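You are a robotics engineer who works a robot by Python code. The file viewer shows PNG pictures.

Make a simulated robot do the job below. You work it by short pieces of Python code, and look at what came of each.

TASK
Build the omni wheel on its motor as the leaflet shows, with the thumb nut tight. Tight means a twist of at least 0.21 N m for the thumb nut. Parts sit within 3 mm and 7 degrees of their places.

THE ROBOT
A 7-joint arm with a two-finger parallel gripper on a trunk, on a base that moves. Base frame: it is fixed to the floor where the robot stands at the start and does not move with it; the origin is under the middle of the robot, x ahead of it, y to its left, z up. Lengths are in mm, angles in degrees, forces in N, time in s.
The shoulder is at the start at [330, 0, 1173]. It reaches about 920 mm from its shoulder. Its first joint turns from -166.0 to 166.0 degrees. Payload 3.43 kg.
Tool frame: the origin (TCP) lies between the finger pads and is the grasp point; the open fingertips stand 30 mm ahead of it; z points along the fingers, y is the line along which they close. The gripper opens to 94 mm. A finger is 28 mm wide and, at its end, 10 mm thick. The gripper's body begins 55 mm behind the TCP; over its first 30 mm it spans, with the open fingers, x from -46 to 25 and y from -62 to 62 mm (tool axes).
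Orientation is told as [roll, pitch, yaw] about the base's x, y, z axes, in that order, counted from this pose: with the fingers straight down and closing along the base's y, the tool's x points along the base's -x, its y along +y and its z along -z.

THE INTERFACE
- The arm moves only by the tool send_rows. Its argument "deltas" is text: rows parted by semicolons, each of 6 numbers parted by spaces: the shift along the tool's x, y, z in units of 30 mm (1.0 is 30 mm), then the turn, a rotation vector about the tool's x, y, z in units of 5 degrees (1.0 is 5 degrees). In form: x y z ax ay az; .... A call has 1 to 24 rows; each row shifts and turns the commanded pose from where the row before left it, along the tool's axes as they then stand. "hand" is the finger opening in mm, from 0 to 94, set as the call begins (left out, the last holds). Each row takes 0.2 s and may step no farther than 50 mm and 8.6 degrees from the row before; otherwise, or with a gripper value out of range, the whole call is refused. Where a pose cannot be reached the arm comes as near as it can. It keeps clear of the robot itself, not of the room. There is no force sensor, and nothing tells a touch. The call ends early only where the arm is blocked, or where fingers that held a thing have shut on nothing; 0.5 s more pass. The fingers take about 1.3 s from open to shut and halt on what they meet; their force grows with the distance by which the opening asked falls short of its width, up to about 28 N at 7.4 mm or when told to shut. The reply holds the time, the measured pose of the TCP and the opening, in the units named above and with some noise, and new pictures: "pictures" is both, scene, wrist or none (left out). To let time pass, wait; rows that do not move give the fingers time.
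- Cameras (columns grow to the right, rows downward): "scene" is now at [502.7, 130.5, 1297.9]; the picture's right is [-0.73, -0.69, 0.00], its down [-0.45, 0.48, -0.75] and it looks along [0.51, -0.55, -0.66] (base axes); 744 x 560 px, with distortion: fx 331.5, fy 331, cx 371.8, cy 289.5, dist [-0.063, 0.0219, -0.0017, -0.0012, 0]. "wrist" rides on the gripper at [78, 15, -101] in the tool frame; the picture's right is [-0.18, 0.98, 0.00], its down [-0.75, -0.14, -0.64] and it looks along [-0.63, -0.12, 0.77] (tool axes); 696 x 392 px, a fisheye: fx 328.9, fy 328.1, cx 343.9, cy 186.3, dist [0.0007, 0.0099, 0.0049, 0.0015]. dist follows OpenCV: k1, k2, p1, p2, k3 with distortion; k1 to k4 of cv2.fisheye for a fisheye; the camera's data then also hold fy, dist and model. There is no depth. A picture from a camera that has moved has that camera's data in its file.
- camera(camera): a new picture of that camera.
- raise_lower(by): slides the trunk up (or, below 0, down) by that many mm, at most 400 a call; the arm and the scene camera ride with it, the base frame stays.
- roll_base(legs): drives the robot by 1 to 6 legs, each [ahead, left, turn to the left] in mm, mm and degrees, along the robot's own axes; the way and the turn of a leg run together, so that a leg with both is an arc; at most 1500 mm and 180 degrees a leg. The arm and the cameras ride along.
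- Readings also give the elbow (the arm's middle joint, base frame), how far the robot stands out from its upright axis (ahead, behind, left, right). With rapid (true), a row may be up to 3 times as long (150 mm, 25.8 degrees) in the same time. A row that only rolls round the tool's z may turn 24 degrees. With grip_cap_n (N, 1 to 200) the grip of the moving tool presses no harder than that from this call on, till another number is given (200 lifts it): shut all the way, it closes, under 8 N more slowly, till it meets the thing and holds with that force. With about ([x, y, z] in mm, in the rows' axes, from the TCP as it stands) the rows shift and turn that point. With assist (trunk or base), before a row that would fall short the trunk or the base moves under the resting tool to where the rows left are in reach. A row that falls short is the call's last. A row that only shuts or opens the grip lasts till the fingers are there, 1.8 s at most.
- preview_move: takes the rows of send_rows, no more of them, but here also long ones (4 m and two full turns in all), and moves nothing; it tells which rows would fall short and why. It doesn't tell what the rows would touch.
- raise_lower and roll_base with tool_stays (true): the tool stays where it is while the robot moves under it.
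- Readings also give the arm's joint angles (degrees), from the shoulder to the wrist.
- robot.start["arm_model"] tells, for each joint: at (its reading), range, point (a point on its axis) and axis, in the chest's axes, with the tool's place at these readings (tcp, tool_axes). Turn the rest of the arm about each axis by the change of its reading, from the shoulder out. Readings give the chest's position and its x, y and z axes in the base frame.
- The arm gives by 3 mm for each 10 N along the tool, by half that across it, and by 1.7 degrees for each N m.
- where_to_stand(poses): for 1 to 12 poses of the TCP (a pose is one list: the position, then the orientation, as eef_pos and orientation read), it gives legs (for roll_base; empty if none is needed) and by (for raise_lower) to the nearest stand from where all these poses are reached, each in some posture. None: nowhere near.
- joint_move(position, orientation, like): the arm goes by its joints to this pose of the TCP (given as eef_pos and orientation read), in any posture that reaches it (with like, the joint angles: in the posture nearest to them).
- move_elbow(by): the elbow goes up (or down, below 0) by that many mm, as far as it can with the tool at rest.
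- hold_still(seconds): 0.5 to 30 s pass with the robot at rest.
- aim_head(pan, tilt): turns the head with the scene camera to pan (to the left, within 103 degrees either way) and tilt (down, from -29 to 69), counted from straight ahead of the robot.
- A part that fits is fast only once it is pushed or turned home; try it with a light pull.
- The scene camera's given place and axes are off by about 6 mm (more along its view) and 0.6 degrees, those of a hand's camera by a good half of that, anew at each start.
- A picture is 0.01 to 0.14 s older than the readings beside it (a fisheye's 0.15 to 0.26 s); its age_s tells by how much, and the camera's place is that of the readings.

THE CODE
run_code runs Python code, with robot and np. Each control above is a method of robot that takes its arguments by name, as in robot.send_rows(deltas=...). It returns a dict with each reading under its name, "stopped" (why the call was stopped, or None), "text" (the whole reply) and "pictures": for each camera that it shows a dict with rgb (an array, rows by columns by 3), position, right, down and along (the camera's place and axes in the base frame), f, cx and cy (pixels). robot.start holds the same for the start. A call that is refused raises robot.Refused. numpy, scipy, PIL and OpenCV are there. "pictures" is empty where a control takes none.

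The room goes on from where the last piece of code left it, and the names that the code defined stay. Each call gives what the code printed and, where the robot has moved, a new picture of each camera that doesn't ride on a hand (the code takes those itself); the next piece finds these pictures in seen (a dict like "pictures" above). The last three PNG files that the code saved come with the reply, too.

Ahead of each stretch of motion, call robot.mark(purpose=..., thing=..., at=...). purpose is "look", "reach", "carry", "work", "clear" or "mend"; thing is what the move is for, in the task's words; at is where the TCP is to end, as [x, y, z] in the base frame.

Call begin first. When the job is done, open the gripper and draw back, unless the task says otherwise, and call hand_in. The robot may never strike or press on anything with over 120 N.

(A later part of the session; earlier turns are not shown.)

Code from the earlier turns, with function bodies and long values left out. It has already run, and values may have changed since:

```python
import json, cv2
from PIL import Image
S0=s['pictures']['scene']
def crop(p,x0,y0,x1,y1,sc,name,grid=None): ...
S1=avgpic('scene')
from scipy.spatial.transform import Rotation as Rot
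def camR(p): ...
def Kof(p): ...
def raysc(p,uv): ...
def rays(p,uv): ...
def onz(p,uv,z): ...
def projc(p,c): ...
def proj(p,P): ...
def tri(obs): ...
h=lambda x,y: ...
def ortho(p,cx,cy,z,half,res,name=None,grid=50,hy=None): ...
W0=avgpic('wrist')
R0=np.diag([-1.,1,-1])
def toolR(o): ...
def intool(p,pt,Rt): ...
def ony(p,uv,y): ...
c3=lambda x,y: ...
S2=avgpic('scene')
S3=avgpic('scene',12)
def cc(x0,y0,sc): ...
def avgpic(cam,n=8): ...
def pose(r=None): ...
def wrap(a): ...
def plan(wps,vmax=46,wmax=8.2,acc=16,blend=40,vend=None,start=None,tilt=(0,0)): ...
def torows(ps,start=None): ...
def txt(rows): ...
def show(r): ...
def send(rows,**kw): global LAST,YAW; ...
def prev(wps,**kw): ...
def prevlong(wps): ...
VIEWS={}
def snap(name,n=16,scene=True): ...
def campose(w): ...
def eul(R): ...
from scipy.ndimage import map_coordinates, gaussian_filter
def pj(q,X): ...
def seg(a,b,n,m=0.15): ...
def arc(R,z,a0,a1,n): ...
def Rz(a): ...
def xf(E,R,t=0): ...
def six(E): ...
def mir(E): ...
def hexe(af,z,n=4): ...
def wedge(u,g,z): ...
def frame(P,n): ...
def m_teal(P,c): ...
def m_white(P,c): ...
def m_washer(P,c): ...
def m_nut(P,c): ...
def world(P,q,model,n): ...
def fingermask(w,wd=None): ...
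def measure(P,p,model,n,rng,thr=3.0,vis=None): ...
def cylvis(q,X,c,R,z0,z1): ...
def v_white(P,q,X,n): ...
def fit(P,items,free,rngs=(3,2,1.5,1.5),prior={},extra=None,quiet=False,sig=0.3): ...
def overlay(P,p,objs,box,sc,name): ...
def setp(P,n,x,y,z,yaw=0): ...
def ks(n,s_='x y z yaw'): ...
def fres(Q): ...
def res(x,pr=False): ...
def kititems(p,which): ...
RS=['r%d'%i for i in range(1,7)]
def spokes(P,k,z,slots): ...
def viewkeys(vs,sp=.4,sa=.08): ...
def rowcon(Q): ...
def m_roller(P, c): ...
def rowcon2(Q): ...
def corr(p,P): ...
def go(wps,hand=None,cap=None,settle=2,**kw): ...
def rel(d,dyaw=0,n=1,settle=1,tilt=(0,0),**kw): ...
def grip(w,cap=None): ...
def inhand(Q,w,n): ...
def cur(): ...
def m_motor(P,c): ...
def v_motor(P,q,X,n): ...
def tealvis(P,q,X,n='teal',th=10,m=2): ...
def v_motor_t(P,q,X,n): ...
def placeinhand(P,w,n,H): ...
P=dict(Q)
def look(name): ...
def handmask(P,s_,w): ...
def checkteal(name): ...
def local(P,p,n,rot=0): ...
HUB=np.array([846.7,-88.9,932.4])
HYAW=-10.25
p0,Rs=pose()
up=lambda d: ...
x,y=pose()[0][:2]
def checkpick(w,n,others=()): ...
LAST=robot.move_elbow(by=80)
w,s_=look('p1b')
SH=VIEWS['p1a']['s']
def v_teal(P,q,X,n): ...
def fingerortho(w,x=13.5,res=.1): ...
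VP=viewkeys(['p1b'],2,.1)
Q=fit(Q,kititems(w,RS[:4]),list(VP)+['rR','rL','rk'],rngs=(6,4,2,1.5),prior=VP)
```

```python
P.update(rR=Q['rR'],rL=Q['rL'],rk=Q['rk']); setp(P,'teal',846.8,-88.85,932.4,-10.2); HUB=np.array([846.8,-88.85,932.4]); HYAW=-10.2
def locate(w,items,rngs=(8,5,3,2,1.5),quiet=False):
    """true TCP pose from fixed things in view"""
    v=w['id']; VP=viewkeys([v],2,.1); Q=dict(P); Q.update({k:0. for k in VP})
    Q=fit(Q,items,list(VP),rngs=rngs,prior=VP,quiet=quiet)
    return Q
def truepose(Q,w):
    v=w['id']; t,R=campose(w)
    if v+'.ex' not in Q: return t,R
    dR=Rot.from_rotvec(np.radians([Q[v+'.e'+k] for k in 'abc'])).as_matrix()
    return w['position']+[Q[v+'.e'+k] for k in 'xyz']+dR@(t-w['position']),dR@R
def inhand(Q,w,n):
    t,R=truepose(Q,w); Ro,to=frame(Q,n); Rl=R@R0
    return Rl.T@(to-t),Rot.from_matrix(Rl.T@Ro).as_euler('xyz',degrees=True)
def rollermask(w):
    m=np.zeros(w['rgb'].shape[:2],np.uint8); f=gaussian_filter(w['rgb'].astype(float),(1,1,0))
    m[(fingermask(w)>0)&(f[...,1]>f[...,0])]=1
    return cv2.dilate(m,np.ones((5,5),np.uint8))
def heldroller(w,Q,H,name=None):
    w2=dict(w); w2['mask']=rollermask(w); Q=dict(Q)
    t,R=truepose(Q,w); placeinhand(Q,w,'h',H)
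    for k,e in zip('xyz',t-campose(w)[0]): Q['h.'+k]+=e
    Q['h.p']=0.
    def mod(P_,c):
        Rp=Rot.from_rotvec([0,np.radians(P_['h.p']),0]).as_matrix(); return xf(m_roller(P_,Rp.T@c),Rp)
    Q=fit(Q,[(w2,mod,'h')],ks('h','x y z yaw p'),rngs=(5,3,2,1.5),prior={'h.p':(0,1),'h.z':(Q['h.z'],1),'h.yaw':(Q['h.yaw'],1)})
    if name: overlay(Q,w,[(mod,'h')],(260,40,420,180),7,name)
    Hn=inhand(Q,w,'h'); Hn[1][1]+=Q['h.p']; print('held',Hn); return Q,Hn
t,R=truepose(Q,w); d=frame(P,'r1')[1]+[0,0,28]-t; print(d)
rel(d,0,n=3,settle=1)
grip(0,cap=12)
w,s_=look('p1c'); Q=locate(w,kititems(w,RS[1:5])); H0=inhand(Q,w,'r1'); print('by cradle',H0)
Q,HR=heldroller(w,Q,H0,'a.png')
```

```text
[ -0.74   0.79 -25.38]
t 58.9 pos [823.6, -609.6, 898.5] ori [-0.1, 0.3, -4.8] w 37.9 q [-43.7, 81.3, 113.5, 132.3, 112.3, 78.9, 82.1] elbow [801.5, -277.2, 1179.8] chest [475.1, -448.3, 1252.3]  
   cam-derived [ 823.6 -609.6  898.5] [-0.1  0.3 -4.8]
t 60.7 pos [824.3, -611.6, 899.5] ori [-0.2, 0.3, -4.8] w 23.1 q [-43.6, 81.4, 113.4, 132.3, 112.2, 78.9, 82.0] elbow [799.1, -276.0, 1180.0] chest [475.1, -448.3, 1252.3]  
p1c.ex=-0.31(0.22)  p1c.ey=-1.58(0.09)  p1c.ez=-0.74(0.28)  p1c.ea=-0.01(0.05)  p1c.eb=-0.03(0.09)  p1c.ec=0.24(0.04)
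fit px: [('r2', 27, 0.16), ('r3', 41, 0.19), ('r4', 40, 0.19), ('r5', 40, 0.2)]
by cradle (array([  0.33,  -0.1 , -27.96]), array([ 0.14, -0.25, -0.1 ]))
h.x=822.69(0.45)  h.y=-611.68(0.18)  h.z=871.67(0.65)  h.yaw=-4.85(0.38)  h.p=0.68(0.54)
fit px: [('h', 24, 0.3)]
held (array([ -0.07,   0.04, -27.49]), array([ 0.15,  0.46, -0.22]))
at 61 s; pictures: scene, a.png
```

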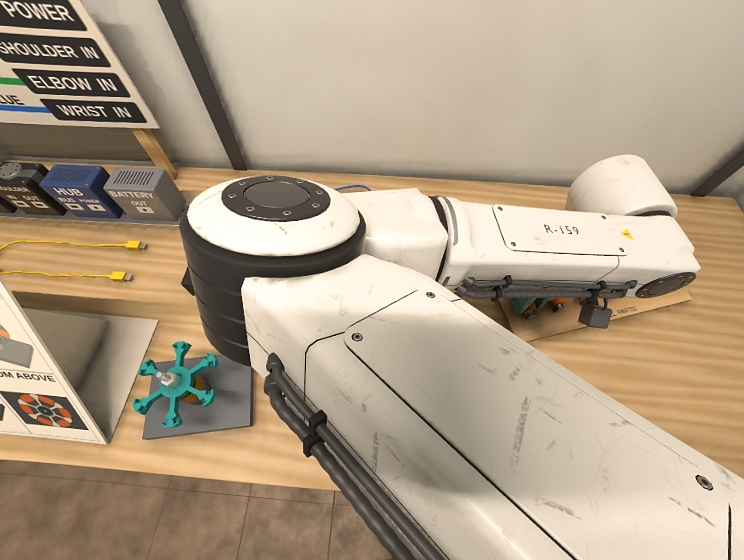

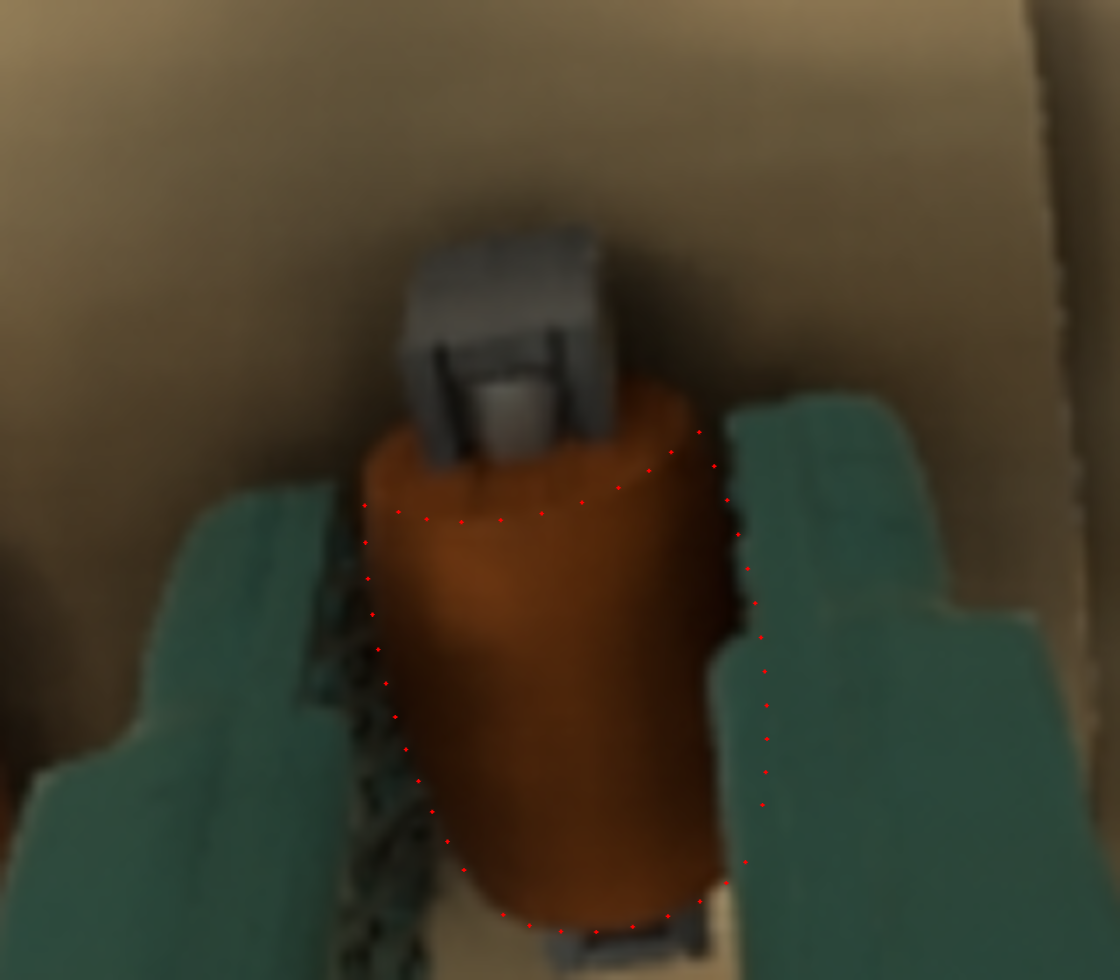

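```python
HR=(np.array([0.2,0,-27.96]),np.array([0,0,-0.1]))
def seat(phi): return HUB+44*np.array([np.cos(np.radians(phi)),np.sin(np.radians(phi)),0])
PLACED=[]
def rollvis(P,q,X,n,m=2.5):
    R,t=frame(P,n); c=R.T@(q['position']-t); Y=(X-t)@R; d=c-Y; d/=np.linalg.norm(d,axis=1)[:,None]; ok=np.ones(len(X),bool)
    for s_ in np.arange(0,90,1.5):
        Z=Y+d*s_; r=np.hypot(Z[:,1],Z[:,2]); ok&=~(((abs(Z[:,0])<15+m*.6)&(r<11.9-2.3*(Z[:,0]/16)**2+m))|((abs(Z[:,0])<19.5+m)&(r<2.5+m)))
    return ok
def heldroller(w,Q,H,name=None):
    w2=dict(w); w2['mask']=rollermask(w); Q=dict(Q)
    t,R=truepose(Q,w); placeinhand(Q,w,'h',H)
    for k,e in zip('xyz',t-campose(w)[0]): Q['h.'+k]+=e
    Q['h.p']=0.
    def mod(P_,c):
        Rp=Rot.from_rotvec([0,np.radians(P_['h.p']),0]).as_matrix(); L=P_['rL']; re=P_['rR']-P_['rk']*(L/16)**2; a=np.radians(np.r_[np.linspace(-165,-125,6),np.linspace(-65,-25,6)])
        return xf(np.vstack([m_roller(P_,Rp.T@c),np.c_[np.full(12,-L),re*np.cos(a),re*np.sin(a),np.zeros(12),-np.sin(a),np.cos(a)]]),Rp)
    Q=fit(Q,[(w2,mod,'h')],ks('h','x y z yaw p'),rngs=(4,3,2,1.5),prior={'h.p':(0,1),'h.z':(Q['h.z'],.2),'h.yaw':(Q['h.yaw'],1)})
    Hn=inhand(Q,w,'h'); Hn[1][1]+=Q['h.p']; print('held',Hn); return Q,Hn,mod
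def checkplace(name,phi,held=True):
    w,s_=look(name); Q0=dict(P); placeinhand(Q0,w,'h',HR)
    def vis(P_,q,X,n):
        ok=v_teal(P_,q,X,'teal')
        if held: ok&=rollvis(Q0,q,X,'h',4)
        for m in PLACED:
            if m!=n: ok&=rollvis(P_,q,X,m,1.5)
        return ok
    Q=locate(w,[(w,m_teal,'teal',vis)]+[(w,m_roller,m,vis) for m in PLACED])
    ob=[(m_teal,'teal')]+[(m_roller,m) for m in PLACED]; e=None; ey=None
    if held:
        Q,Hn,mod=heldroller(w,Q,HR); ob.append((mod,'h'))
        e=frame(Q,'h')[1]-seat(phi); ey=(Q['h.yaw']-phi)%180-90; loc=Rz(phi).T@e
        print('roller-seat: base',e,'radial %.2f axial %.2f height %.2f yaw %.2f'%(*loc,ey),'hand tilt',eul(truepose(Q,w)[1]))
    overlay(Q,w,ob,(140,0,560,250),3,'a.png')
    return Q,e,ey
phi=259.8; T=seat(phi); x,y=pose()[0][:2]
robot.mark(purpose='carry',thing='roller 1',at=[round(T[0]),round(T[1]),963])
go([[x,y,975,-4.8],[855,-450,1012,-7],[T[0],T[1]-10,1012,-10.2],[T[0],T[1],980,-10.2]],blend=40,acc=12,vend=13)
Q,e,ey=checkplace('q1a',phi)
```

```text
t 63.8 pos [839.7, -225.2, 1012.2] ori [-0.1, -0.2, -9.2] w 0.3 q [-98.3, 83.3, 92.6, 129.7, 96.8, 92.1, 147.6] elbow [525.4, -81.7, 1207.3] chest [476.3, -448.1, 1252.2] STOP stopped in row 13: the held thing left the tool; the commanded pose is now the measured one
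time: 63.8
eef_pos: [839.7, -225.2, 1012.2]
orientation: [-0.1, -0.2, -9.2]
gripper_width: 0.3
joint angles: [-98.3, 83.3, 92.6, 129.7, 96.8, 92.1, 147.6]
elbow: [525.4, -81.7, 1207.3]
joints allow a turn about the tool's z of: [20.0, -320.0]
trunk travel left (down, up): [-449.0, 161.0]
robot x, y, heading: [149.4, -389.7, -10.0]
stands out: [697.0, 450.0, 444.0, 315.0]
chest position: [476.3, -448.1, 1252.2]
chest axes: [[0.9843, -0.1766, -0.0002], [0.1766, 0.9843, -0.0001], [0.0002, 0.0001, 1.0]]
head pan, tilt: [-8.0, 62.0]
stopped in row 13: the held thing left the tool; the commanded pose is now the measured one
Traceback (most recent call last):
  File "code39", line 38, in <module>
    go([[x,y,975,-4.8],[855,-450,1012,-7],[T[0],T[1]-10,1012,-10.2],[T[0],T[1],980,-10.2]],blend=40,acc=12,vend=13)
    ~~^^^^^^^^^^^^^^^^^^^^^^^^^^^^^^^^^^^^^^^^^^^^^^^^^^^^^^^^^^^^^^^^^^^^^^^^^^^^^^^^^^^^^^^^^^^^^^^^^^^^^^^^^^^^^
  File "code24", line 6, in go
    st=cur(); r=send(torows(plan(wps,start=st,**kw),start=st)+[np.zeros(6)]*settle,**a)
                ~~~~^^^^^^^^^^^^^^^^^^^^^^^^^^^^^^^^^^^^^^^^^^^^^^^^^^^^^^^^^^^^^^^^^^^
  File "code12", line 44, in send
    if r['stopped']: print(r['text']); raise RuntimeError('stopped')
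                                       ^^^^^^^^^^^^^^^^^^^^^^^^^^^^^
RuntimeError: stopped
at 64 s; pictures: scene
```

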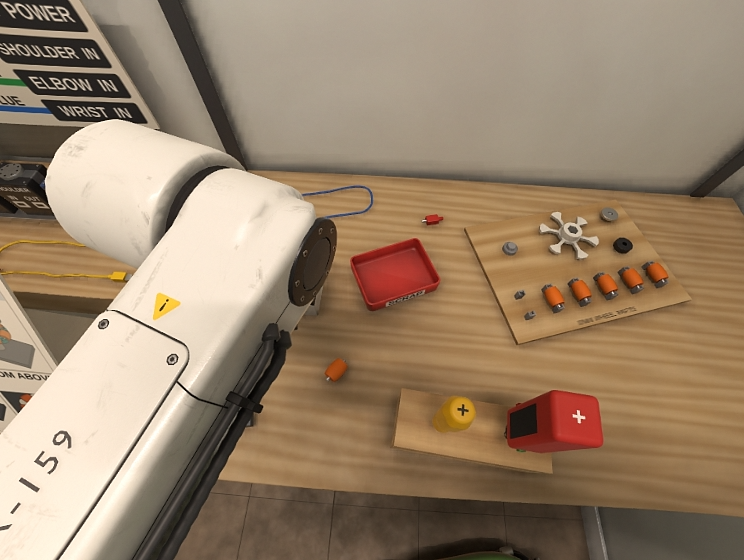

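```python
def orange(p,box):
    x0,y0,x1,y1=box; f=p['rgb'][y0:y1,x0:x1].astype(float); m=(f[...,0]>1.6*f[...,1])&(f[...,1]>1.6*f[...,2])&(f[...,0]>100)
    n,l,st,c=cv2.connectedComponentsWithStats(m.astype(np.uint8)); i=1+st[1:,4].argmax(); return c[i]+[x0,y0],st[i,4]
box=(200,320,440,500)
print(orange(seen['scene'],box))
for i in range(3):
    rr=robot.camera(camera='scene'); p=rr['pictures']['scene']; u,a=orange(p,box); print(u,a,onz(corr(p,P),u,865))
crop(p,290,330,390,410,8,'a.png',10)
crop(robot.camera(camera='wrist')['pictures']['wrist'],0,0,696,392,2,'b.png',50)
```

```text
(array([335.81, 368.99]), np.int32(323))
[335.47 369.38] 320 [ 818.91 -287.61  865.  ]
[335.48 369.26] 319 [ 819.08 -287.67  865.  ]
[335.52 369.3 ] 323 [ 819.01 -287.71  865.  ]
at 64 s; pictures: a.png, b.png
```

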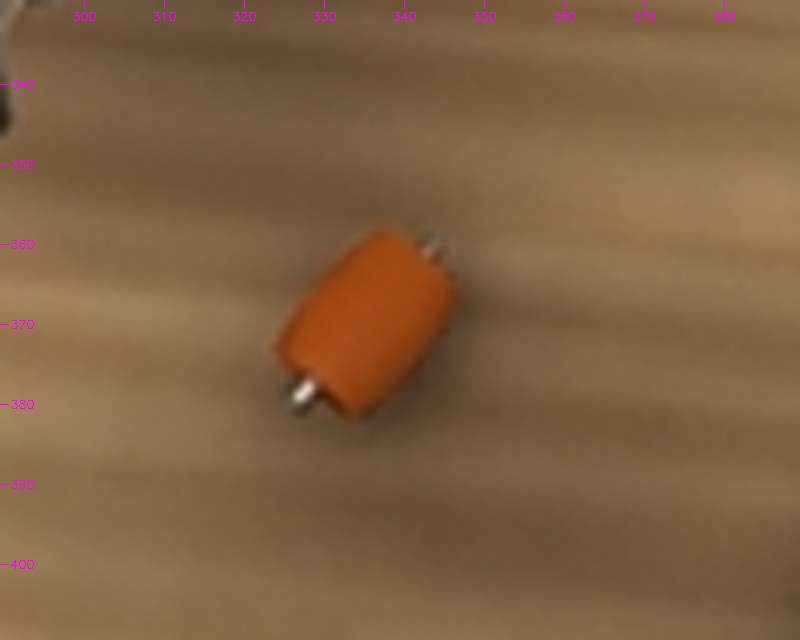

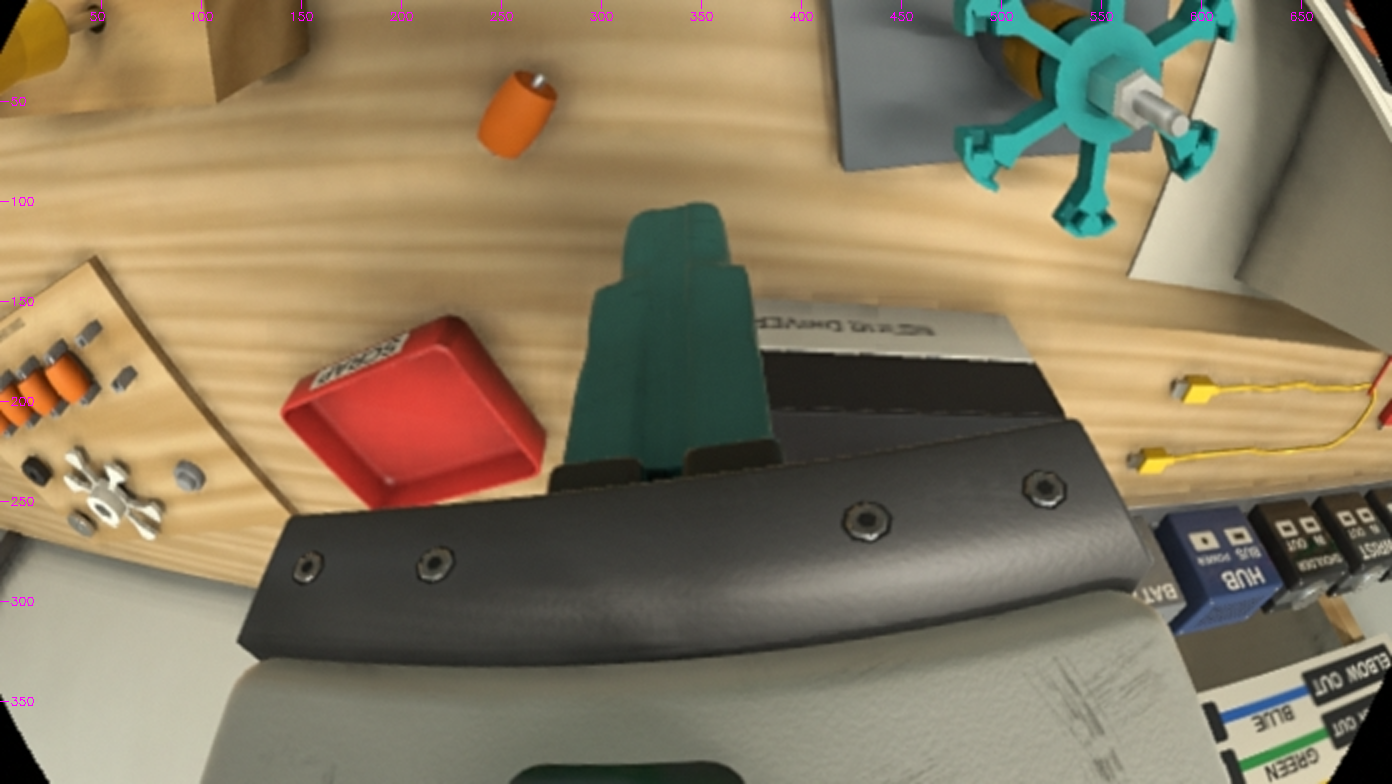

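```python
w,s_=look('f0')
def m_rollp(n):
    def mod(P_,c):
        Rp=Rot.from_rotvec([0,np.radians(P_[n+'.p']),0]).as_matrix(); return xf(m_roller(P_,Rp.T@c),Rp)
    return mod
Q=dict(P); setp(Q,'f',819,-287.7,866,-55); Q['f.p']=0; mf=m_rollp('f')
Q=fit(Q,[(s_,mf,'f')],ks('f','x y yaw'),rngs=(3,2,1.5)); P.update({k:Q[k] for k in Q if k.startswith('f.')})
Q=locate(w,[(w,m_teal,'teal',v_teal)])
Q=fit(Q,[(s_,mf,'f'),(w,mf,'f')],ks('f','x y z yaw p'),rngs=(4,3,2,1.5))
overlay(Q,w,[(mf,'f')],(220,20,300,95),10,'a.png'); overlay(Q,s_,[(mf,'f')],(310,345,360,395),14,'b.png')
prevlong([[819,-288,920,Q['f.yaw']],[819,-288,889,Q['f.yaw']]])
crop(VIEWS['g6']['s'],100,270,265,445,7,'c.png',10)
```

```text
f.x=817.92(0.13)  f.y=-286.65(0.13)  f.yaw=-56.51(1.00)
fit px: [('f', 42, 0.41)]
f0.ex=0.68(0.29)  f0.ey=-0.70(0.27)  f0.ez=1.30(0.35)  f0.ea=0.05(0.08)  f0.eb=-0.10(0.08)  f0.ec=-0.02(0.05)
fit px: [('teal', 113, 0.21)]
f.x=819.44(0.10)  f.y=-286.86(0.14)  f.z=860.64(0.32)  f.yaw=-57.20(0.33)  f.p=1.08(0.53)
fit px: [('f', 42, 0.36), ('f', 42, 0.17)]
would fall short: row 1, 2 (row 1: the arm would meet the robot's body; short by 32.0 mm and 13.0 degrees; another posture of the arm reaches the last pose; with assist the robot looks for a place from which the rows are in reach)
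at 64 s; pictures: scene, a.png, b.png, c.png
```

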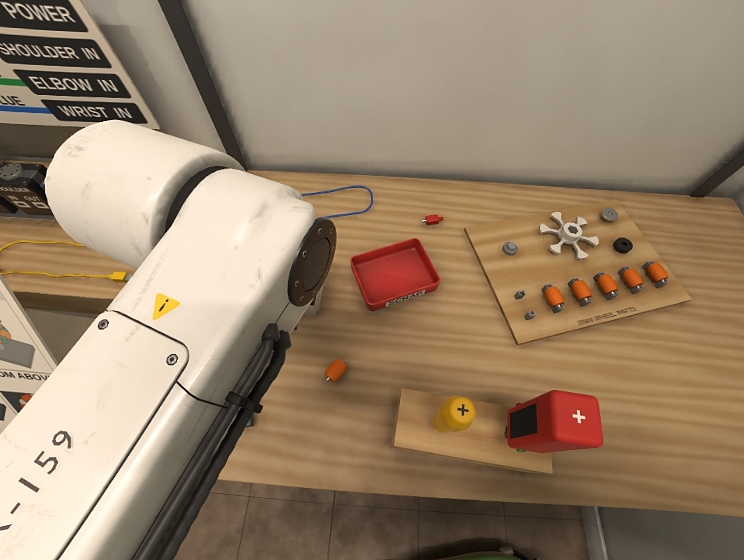

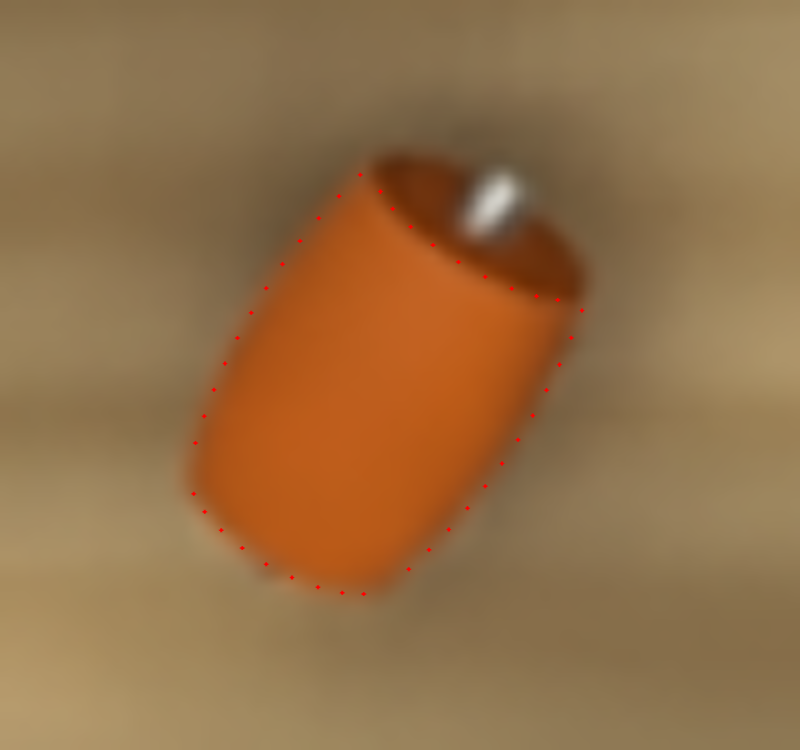

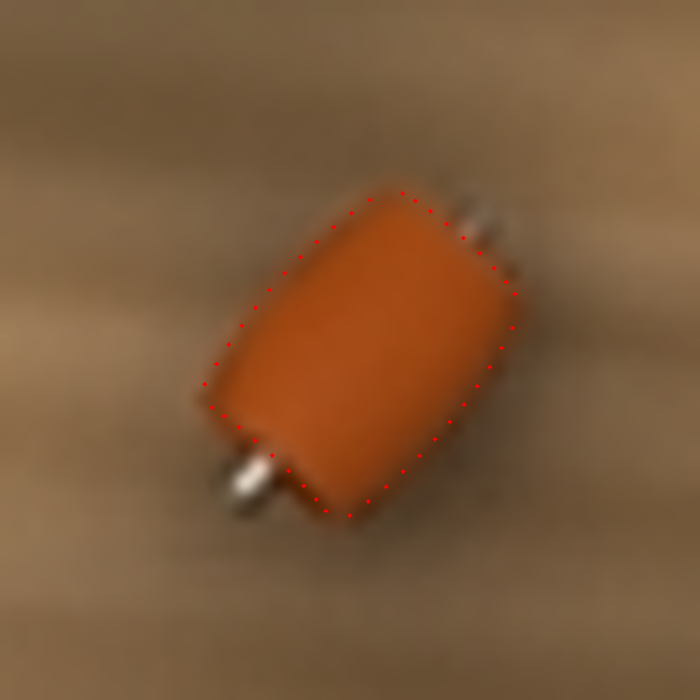

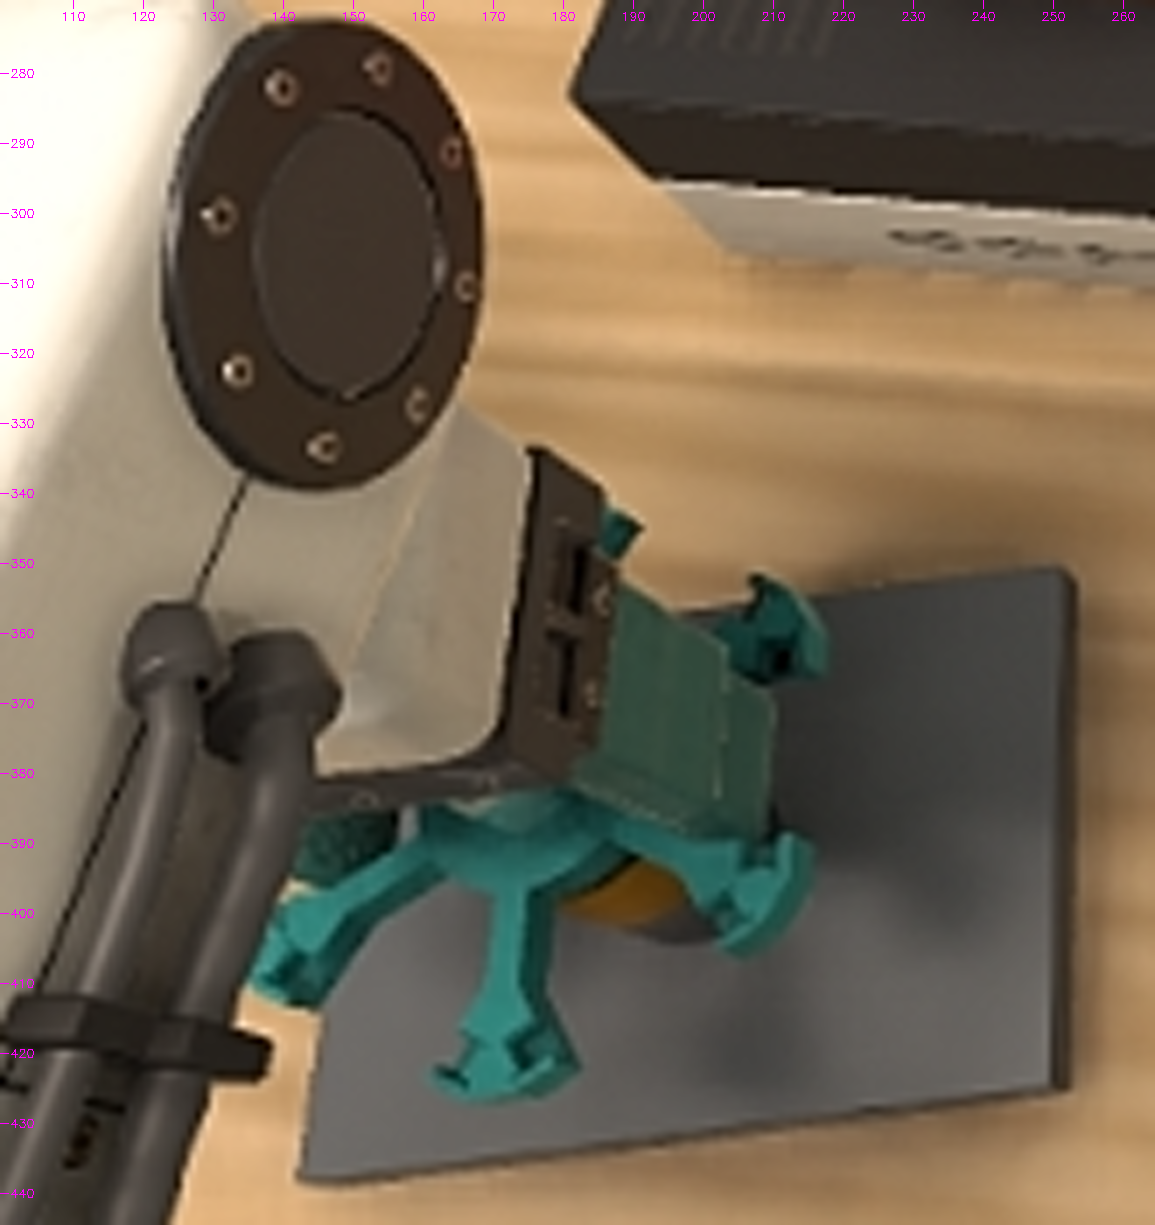

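```python
def go(wps,hand=None,cap=None,settle=2,**kw):
    a={}
    if hand is not None: a['hand']=hand
    if cap is not None: a['grip_cap_n']=cap
    st=cur(); rows=torows(plan(wps,start=st,**kw),start=st)
    if kw.get('wmax',8)>8.6:
        for r_ in rows:
            if np.linalg.norm(r_[3:])*5>8.5: r_[3:5]=0
    pv=robot.preview_move(deltas=txt(rows[:24]))['text']
    if 'every row' not in pv: raise RuntimeError(pv)
    r=send(rows+[np.zeros(6)]*settle,**a)
    p_,R_=cur(); print('   rows',len(rows),'err',p_-np.array(wps[-1][:3]),round(wrap(eul(R_)[2]-wps[-1][3]),2))
    return r
YAW=-9.2
prevlong([[819,-287,925,122.8],[819,-287,884,122.8]])
robot.mark(purpose='mend',thing='roller 1',at=[819,-287,887])
try: go([[819,-287,925,122.8]],hand=42,wmax=16)
except robot.Refused as ex:
    print('refused',ex); go([[819,-287,925,122.8]],hand=42)
w,s_=look('f1'); Q=dict(P); setp(Q,'f',819,-286.8,863,122.8); Q['f.p']=0
Q=fit(Q,[(w,mf,'f')],ks('f','x y z yaw p'),rngs=(9,6,4,3,2,1.5),prior={'f.p':(0,2)}); print(inhand(Q,w,'f'))
overlay(Q,w,[(mf,'f')],(200,0,500,200),4,'a.png')
```

```text
every row is in reach
refused row 2 steps farther than a row can; nothing moved
t 68.7 pos [819.7, -285.5, 925.0] ori [0.1, -0.1, 122.8] w 41.7 q [-98.1, 67.9, 102.6, 134.5, 114.2, 96.9, 9.7] elbow [525.9, -107.5, 1108.1] chest [476.2, -448.1, 1252.0]  
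   rows 19 err [0.7 1.5 0. ] 0.0
f.x=817.83(0.13)  f.y=-284.95(0.27)  f.z=861.33(0.50)  f.yaw=122.33(0.25)  f.p=0.68(0.48)
fit px: [('f', 42, 0.13)]
(array([  0.32,   1.49, -64.56]), array([-0.17,  0.02, -0.46]))
at 69 s; pictures: scene, a.png
```

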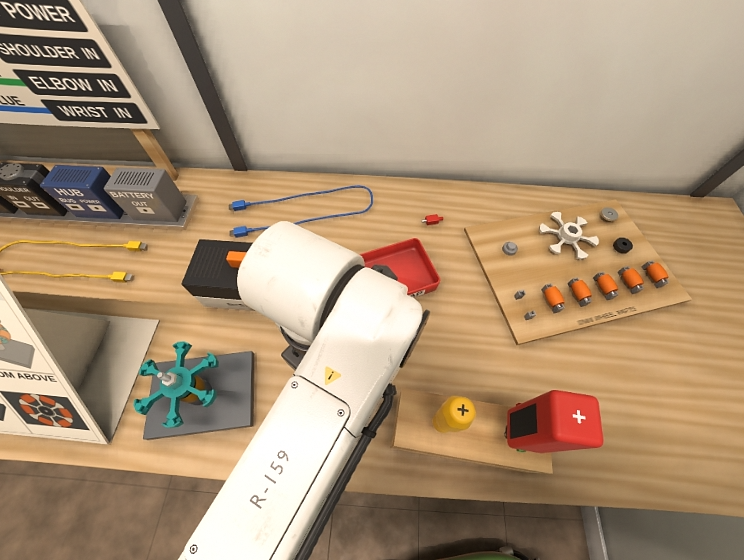

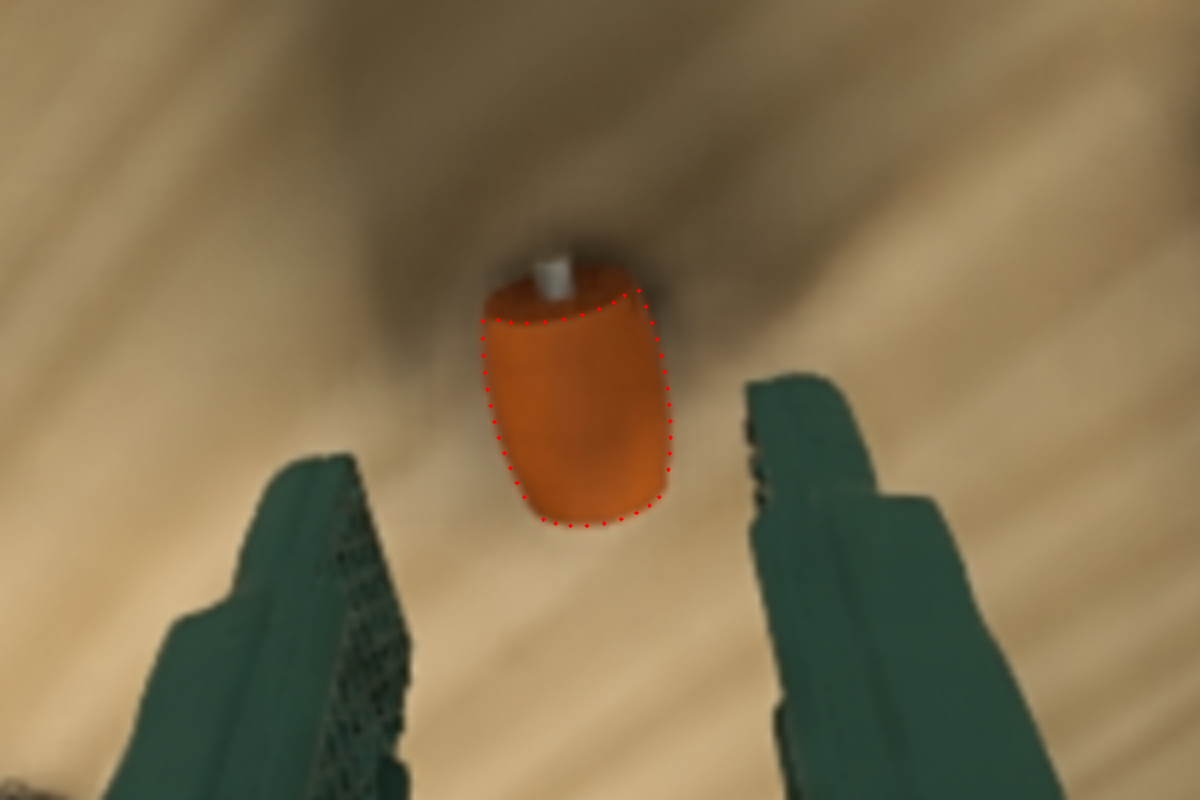

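```python
t,R=truepose(Q,w); d=frame(Q,'f')[1]+[0,0,23.5]-t
rel(d,-0.45,n=4,settle=1)
grip(0,cap=12)
HR=(np.array([0,0,-23.5]),np.array([0,0,0.]))
def heldfree(w,H,name='a.png',sz=1.0):
    w2=dict(w); w2['mask']=rollermask(w); Q=dict(P); placeinhand(Q,w,'h',H); Q['h.p']=0.
    def mod(P_,c):
        Rp=Rot.from_rotvec([0,np.radians(P_['h.p']),0]).as_matrix(); L=P_['rL']; re=P_['rR']-P_['rk']*(L/16)**2; a=np.radians(np.r_[np.linspace(-165,-125,6),np.linspace(-65,-25,6)])
        return xf(np.vstack([m_roller(P_,Rp.T@c),np.c_[np.full(12,-L),re*np.cos(a),re*np.sin(a),np.zeros(12),-np.sin(a),np.cos(a)]]),Rp)
    Q=fit(Q,[(w2,mod,'h')],ks('h','x y z yaw p'),rngs=(4,3,2,1.5),prior={'h.p':(0,1),'h.z':(Q['h.z'],sz),'h.yaw':(Q['h.yaw'],1)})
    Hn=inhand(Q,w,'h'); Hn[1][1]+=Q['h.p']; print('held',Hn); overlay(Q,w,[(mod,'h')],(270,50,410,190),6,name); return Hn
wa,_=look('f2'); Ha=heldfree(wa,HR)
go([[*pose()[0][:2],pose()[0][2]+12,122.4]],acc=6,settle=5)
wb,_=look('f3'); Hb=heldfree(wb,HR,'b.png')
```

```text
t 70.0 pos [815.5, -287.0, 883.1] ori [0.2, 0.0, 122.3] w 41.7 q [-99.1, 65.6, 108.9, 131.7, 120.2, 93.2, 11.7] elbow [514.8, -115.8, 1090.3] chest [476.2, -448.1, 1252.0]  
   cam-derived [ 815.5 -287.   883.1] [  0.2   0.  122.3]
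t 71.8 pos [816.0, -285.2, 883.8] ori [0.3, 0.0, 122.3] w 23.1 q [-99.0, 65.7, 108.8, 131.6, 119.9, 93.2, 11.7] elbow [516.5, -116.5, 1089.4] chest [476.2, -448.1, 1252.0]  
h.x=815.88(0.07)  h.y=-285.57(0.16)  h.z=859.97(0.27)  h.yaw=122.66(0.28)  h.p=0.87(0.43)
fit px: [('h', 29, 0.14)]
held (array([ -0.51,   0.05, -22.94]), array([-0.  ,  0.87,  0.36]))
t 73.5 pos [815.9, -286.2, 896.7] ori [-0.4, 0.1, 122.2] w 23.1 q [-99.2, 65.8, 107.3, 133.1, 119.5, 94.6, 11.2] elbow [514.8, -116.6, 1089.6] chest [476.2, -448.1, 1252.4]  
   rows 3 err [-0.1 -1.   0.9] -0.2
h.x=816.45(0.07)  h.y=-286.86(0.15)  h.z=872.70(0.25)  h.yaw=122.64(0.28)  h.p=0.88(0.30)
fit px: [('h', 33, 0.15)]
held (array([ -0.5 ,   0.06, -23.  ]), array([0.  , 0.88, 0.32]))
at 74 s; pictures: scene, a.png, b.png
```

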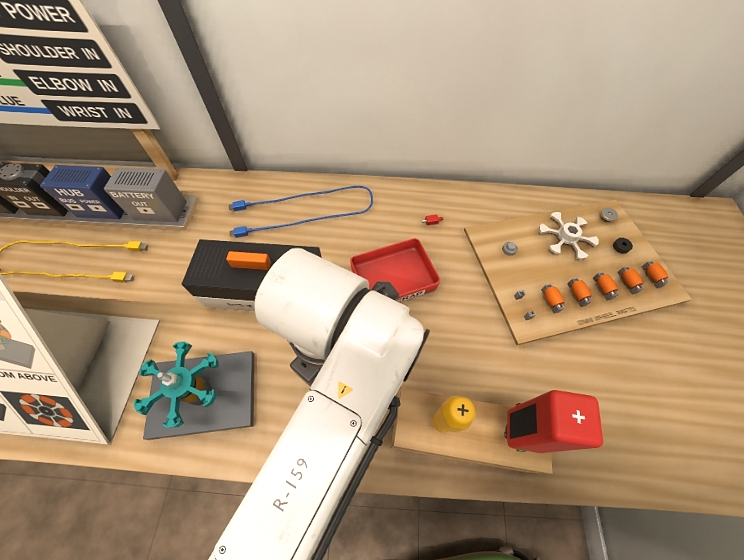

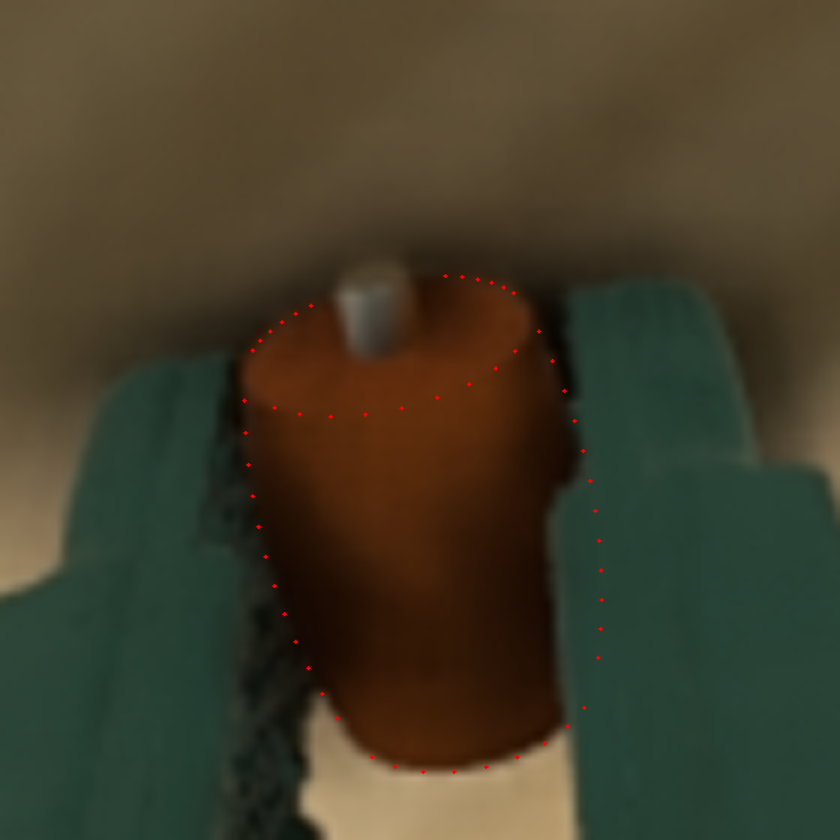

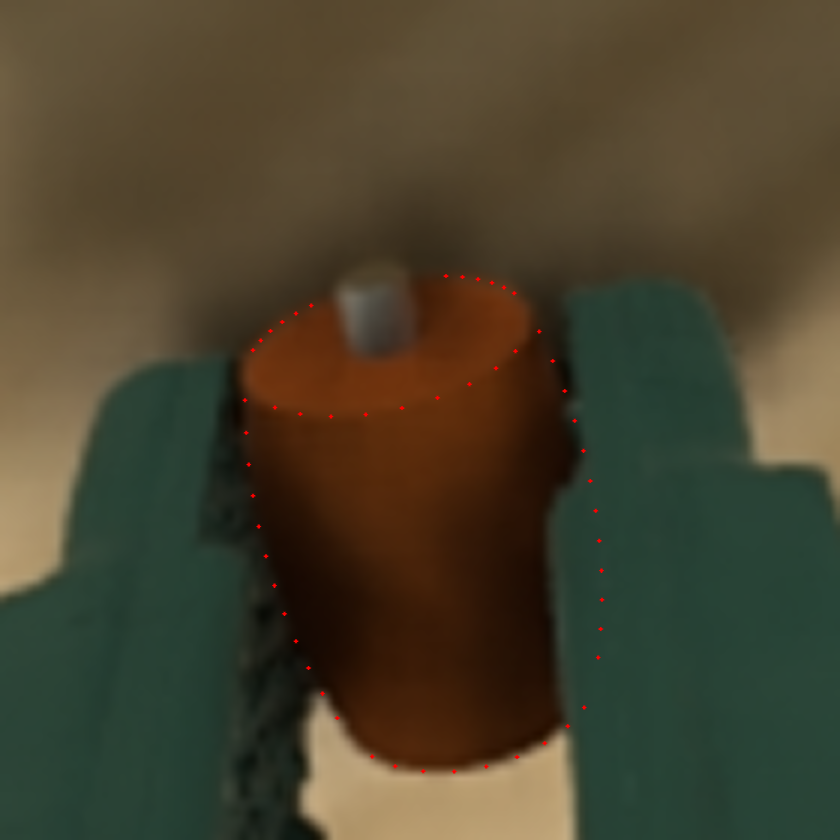

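```python
HR=Hb; HR[1][1]=0
phi=199.8; T=seat(phi); x,y=pose()[0][:2]
robot.mark(purpose='carry',thing='roller 1',at=[round(T[0]),round(T[1]),964])
go([[x,y+10,1000,118],[T[0],T[1],1000,109.5],[T[0],T[1],974,109.5]],blend=55,acc=14,vend=13)
Q,e,ey=checkplace('q1a',phi)
```

```text
t 76.0 pos [804.6, -105.3, 972.0] ori [-0.1, -0.3, 109.9] w 23.1 q [-108.3, 78.8, 94.9, 118.5, 102.5, 91.2, 49.3] elbow [462.2, -81.0, 1179.8] chest [475.7, -447.6, 1253.4]  
   rows 10 err [-0.8  -1.55 -2.  ] 0.4
q1a.ex=2.59(0.24)  q1a.ey=-2.70(0.19)  q1a.ez=-1.04(0.24)  q1a.ea=0.01(0.08)  q1a.eb=-0.03(0.09)  q1a.ec=0.10(0.05)
fit px: [('teal', 83, 0.18)]
h.x=807.01(0.07)  h.y=-105.59(0.10)  h.z=949.19(0.16)  h.yaw=110.55(0.31)  h.p=0.53(0.24)
fit px: [('h', 30, 0.22)]
held (array([ -0.32,   0.02, -23.12]), array([0.03, 0.53, 0.51]))
roller-seat: base [ 1.61 -1.83 16.79] radial -0.89 axial 2.27 height 16.79 yaw 0.75 hand tilt [ -0.12  -0.31 110.04]
at 76 s; pictures: scene, a.png
```

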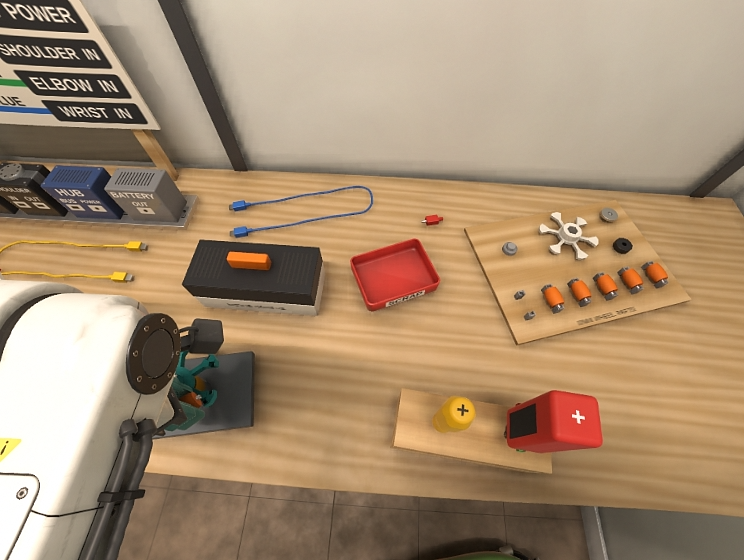

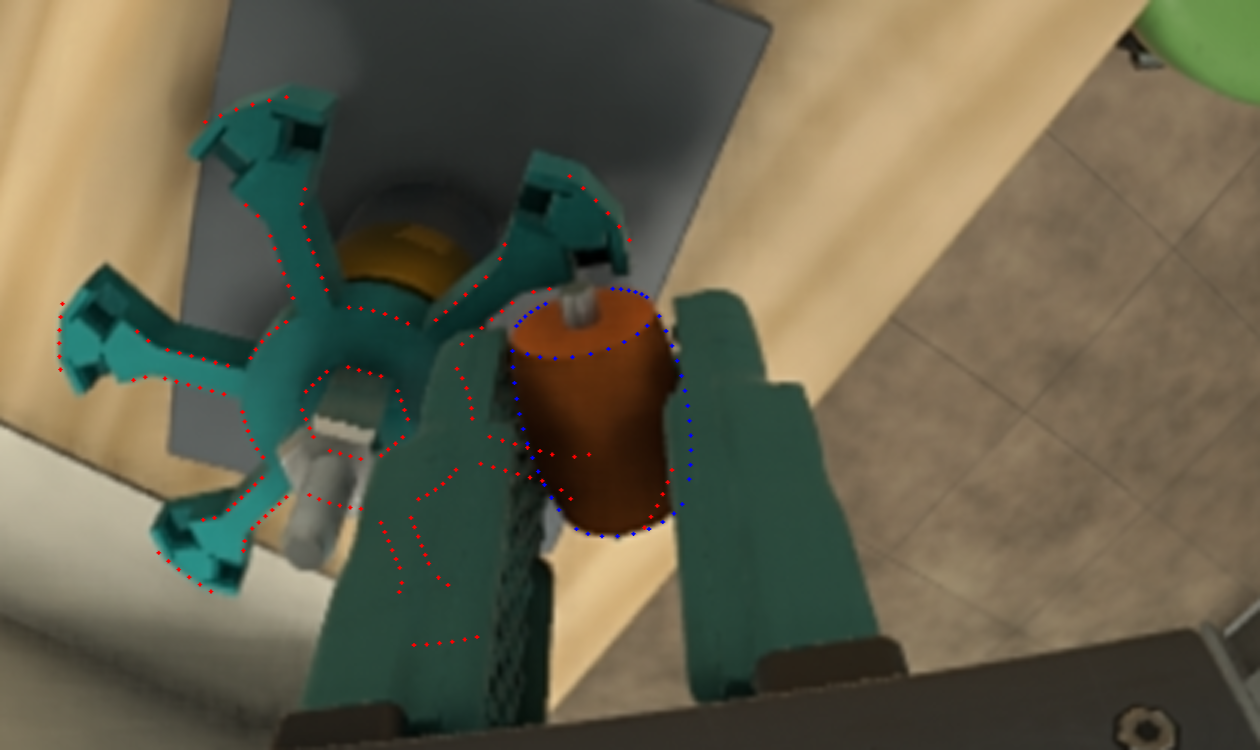

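```python
rel([-e[0],-e[1],11.5-e[2]],-0.5,n=2,settle=3)
Q,e,ey=checkplace('q1b',phi)
crop(VIEWS['q1b']['w'],270,40,410,190,6,'b.png')
```

```text
t 77.1 pos [804.6, -103.1, 967.3] ori [0.2, 0.0, 109.2] w 23.1 q [-108.4, 78.5, 95.4, 118.0, 102.6, 90.8, 50.6] elbow [457.8, -86.0, 1179.9] chest [475.7, -447.6, 1253.4]  
   cam-derived [ 804.6 -103.1  967.3] [  0.2  -0.  109.2]
q1b.ex=2.50(0.23)  q1b.ey=-2.33(0.19)  q1b.ez=-0.54(0.23)  q1b.ea=0.03(0.08)  q1b.eb=-0.01(0.09)  q1b.ec=0.09(0.05)
fit px: [('teal', 84, 0.3)]
h.x=805.95(0.07)  h.y=-104.47(0.10)  h.z=944.29(0.16)  h.yaw=109.80(0.31)  h.p=0.50(0.26)
fit px: [('h', 30, 0.18)]
held (array([ -0.34,   0.03, -23.04]), array([0.02, 0.52, 0.56]))
roller-seat: base [ 0.55 -0.72 11.89] radial -0.28 axial 0.86 height 11.89 yaw -0.00 hand tilt [  0.12   0.   109.24]
at 77 s; pictures: scene, a.png, b.png
```

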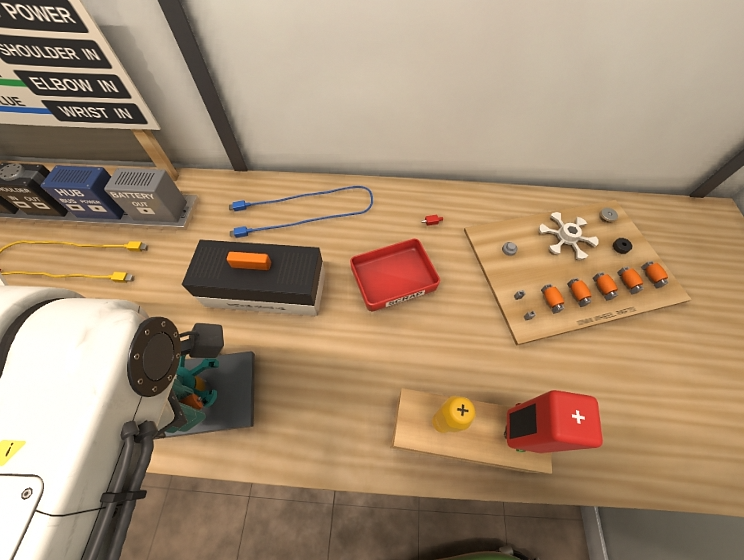

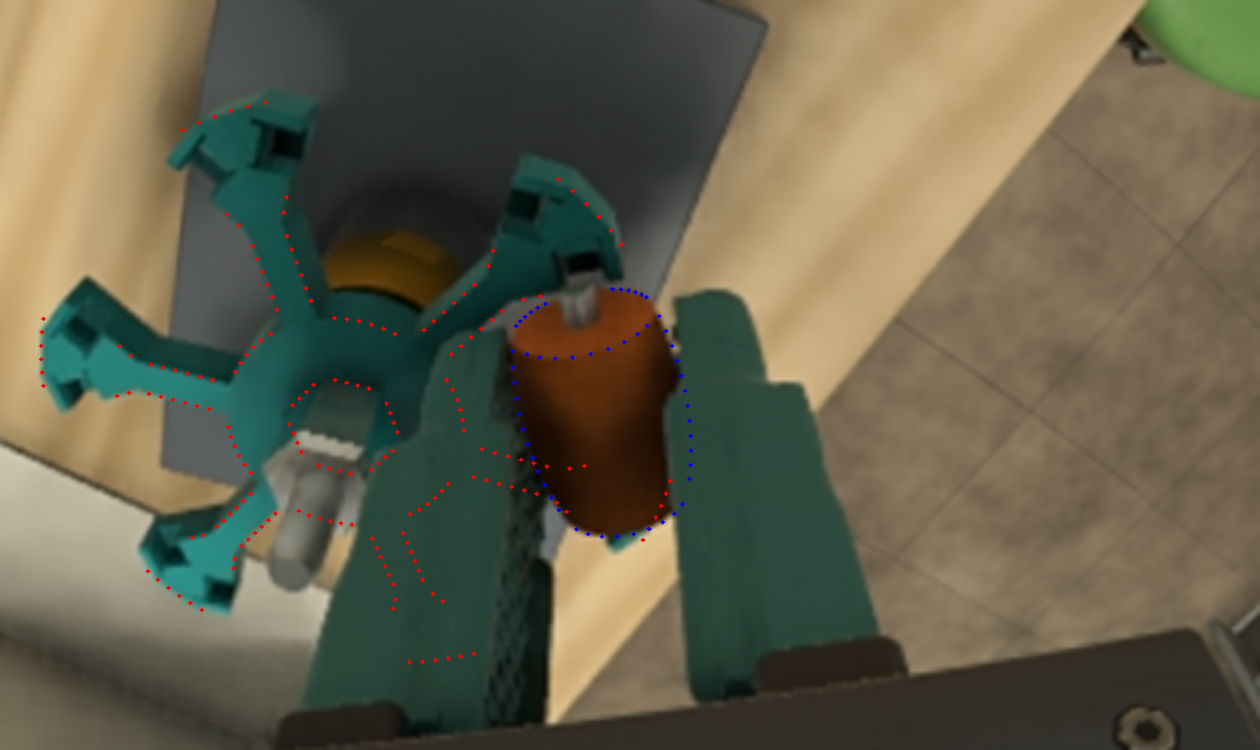

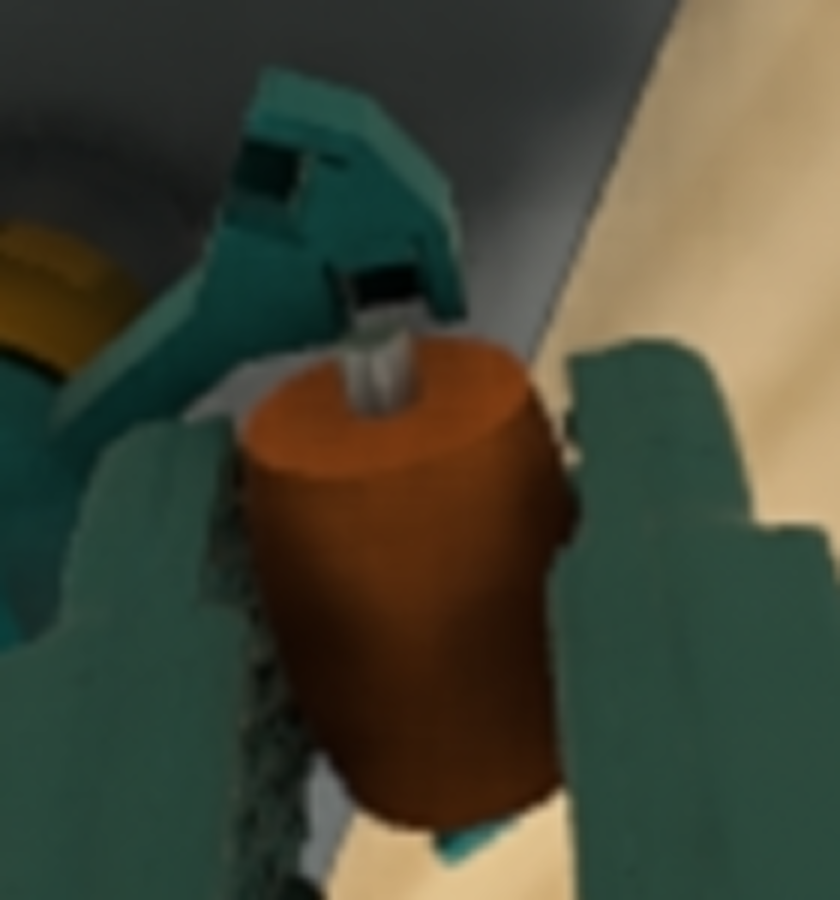

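```python
def steps(ds,dyaw=0,settle=3,**kw):
    p0,Rs=pose(); p=p0.copy(); ps=[]
    for d in ds: p=p+np.array(d,float); ps.append((p,Rz(dyaw)@Rs))
    return send(torows(ps,start=(p0,Rs))+[np.zeros(6)]*settle,**kw)
steps([[-e[0],-e[1],-1],[0,0,8.0-e[2]+1]])
Q,e,ey=checkplace('q1c',phi)
crop(VIEWS['q1c']['w'],270,40,410,190,6,'b.png')
```

```text
t 78.2 pos [803.3, -100.3, 964.6] ori [0.2, 0.0, 109.3] w 23.1 q [-108.5, 78.3, 95.7, 117.5, 102.9, 90.5, 51.1] elbow [460.7, -85.1, 1174.1] chest [475.7, -447.6, 1253.4]  
q1c.ex=3.61(0.23)  q1c.ey=-1.10(0.19)  q1c.ez=-1.40(0.23)  q1c.ea=-0.04(0.08)  q1c.eb=0.07(0.09)  q1c.ec=0.37(0.06)
fit px: [('teal', 84, 0.38)]
h.x=805.94(0.07)  h.y=-101.68(0.10)  h.z=939.93(0.16)  h.yaw=110.08(0.31)  h.p=0.61(0.27)
fit px: [('h', 29, 0.15)]
held (array([ -0.34,   0.05, -23.04]), array([-0.08,  0.59,  0.48]))
roller-seat: base [0.54 2.07 7.53] radial -1.21 axial -1.76 height 7.53 yaw 0.28 hand tilt [  0.27  -0.03 109.6 ]
at 78 s; pictures: scene, a.png, b.png
```

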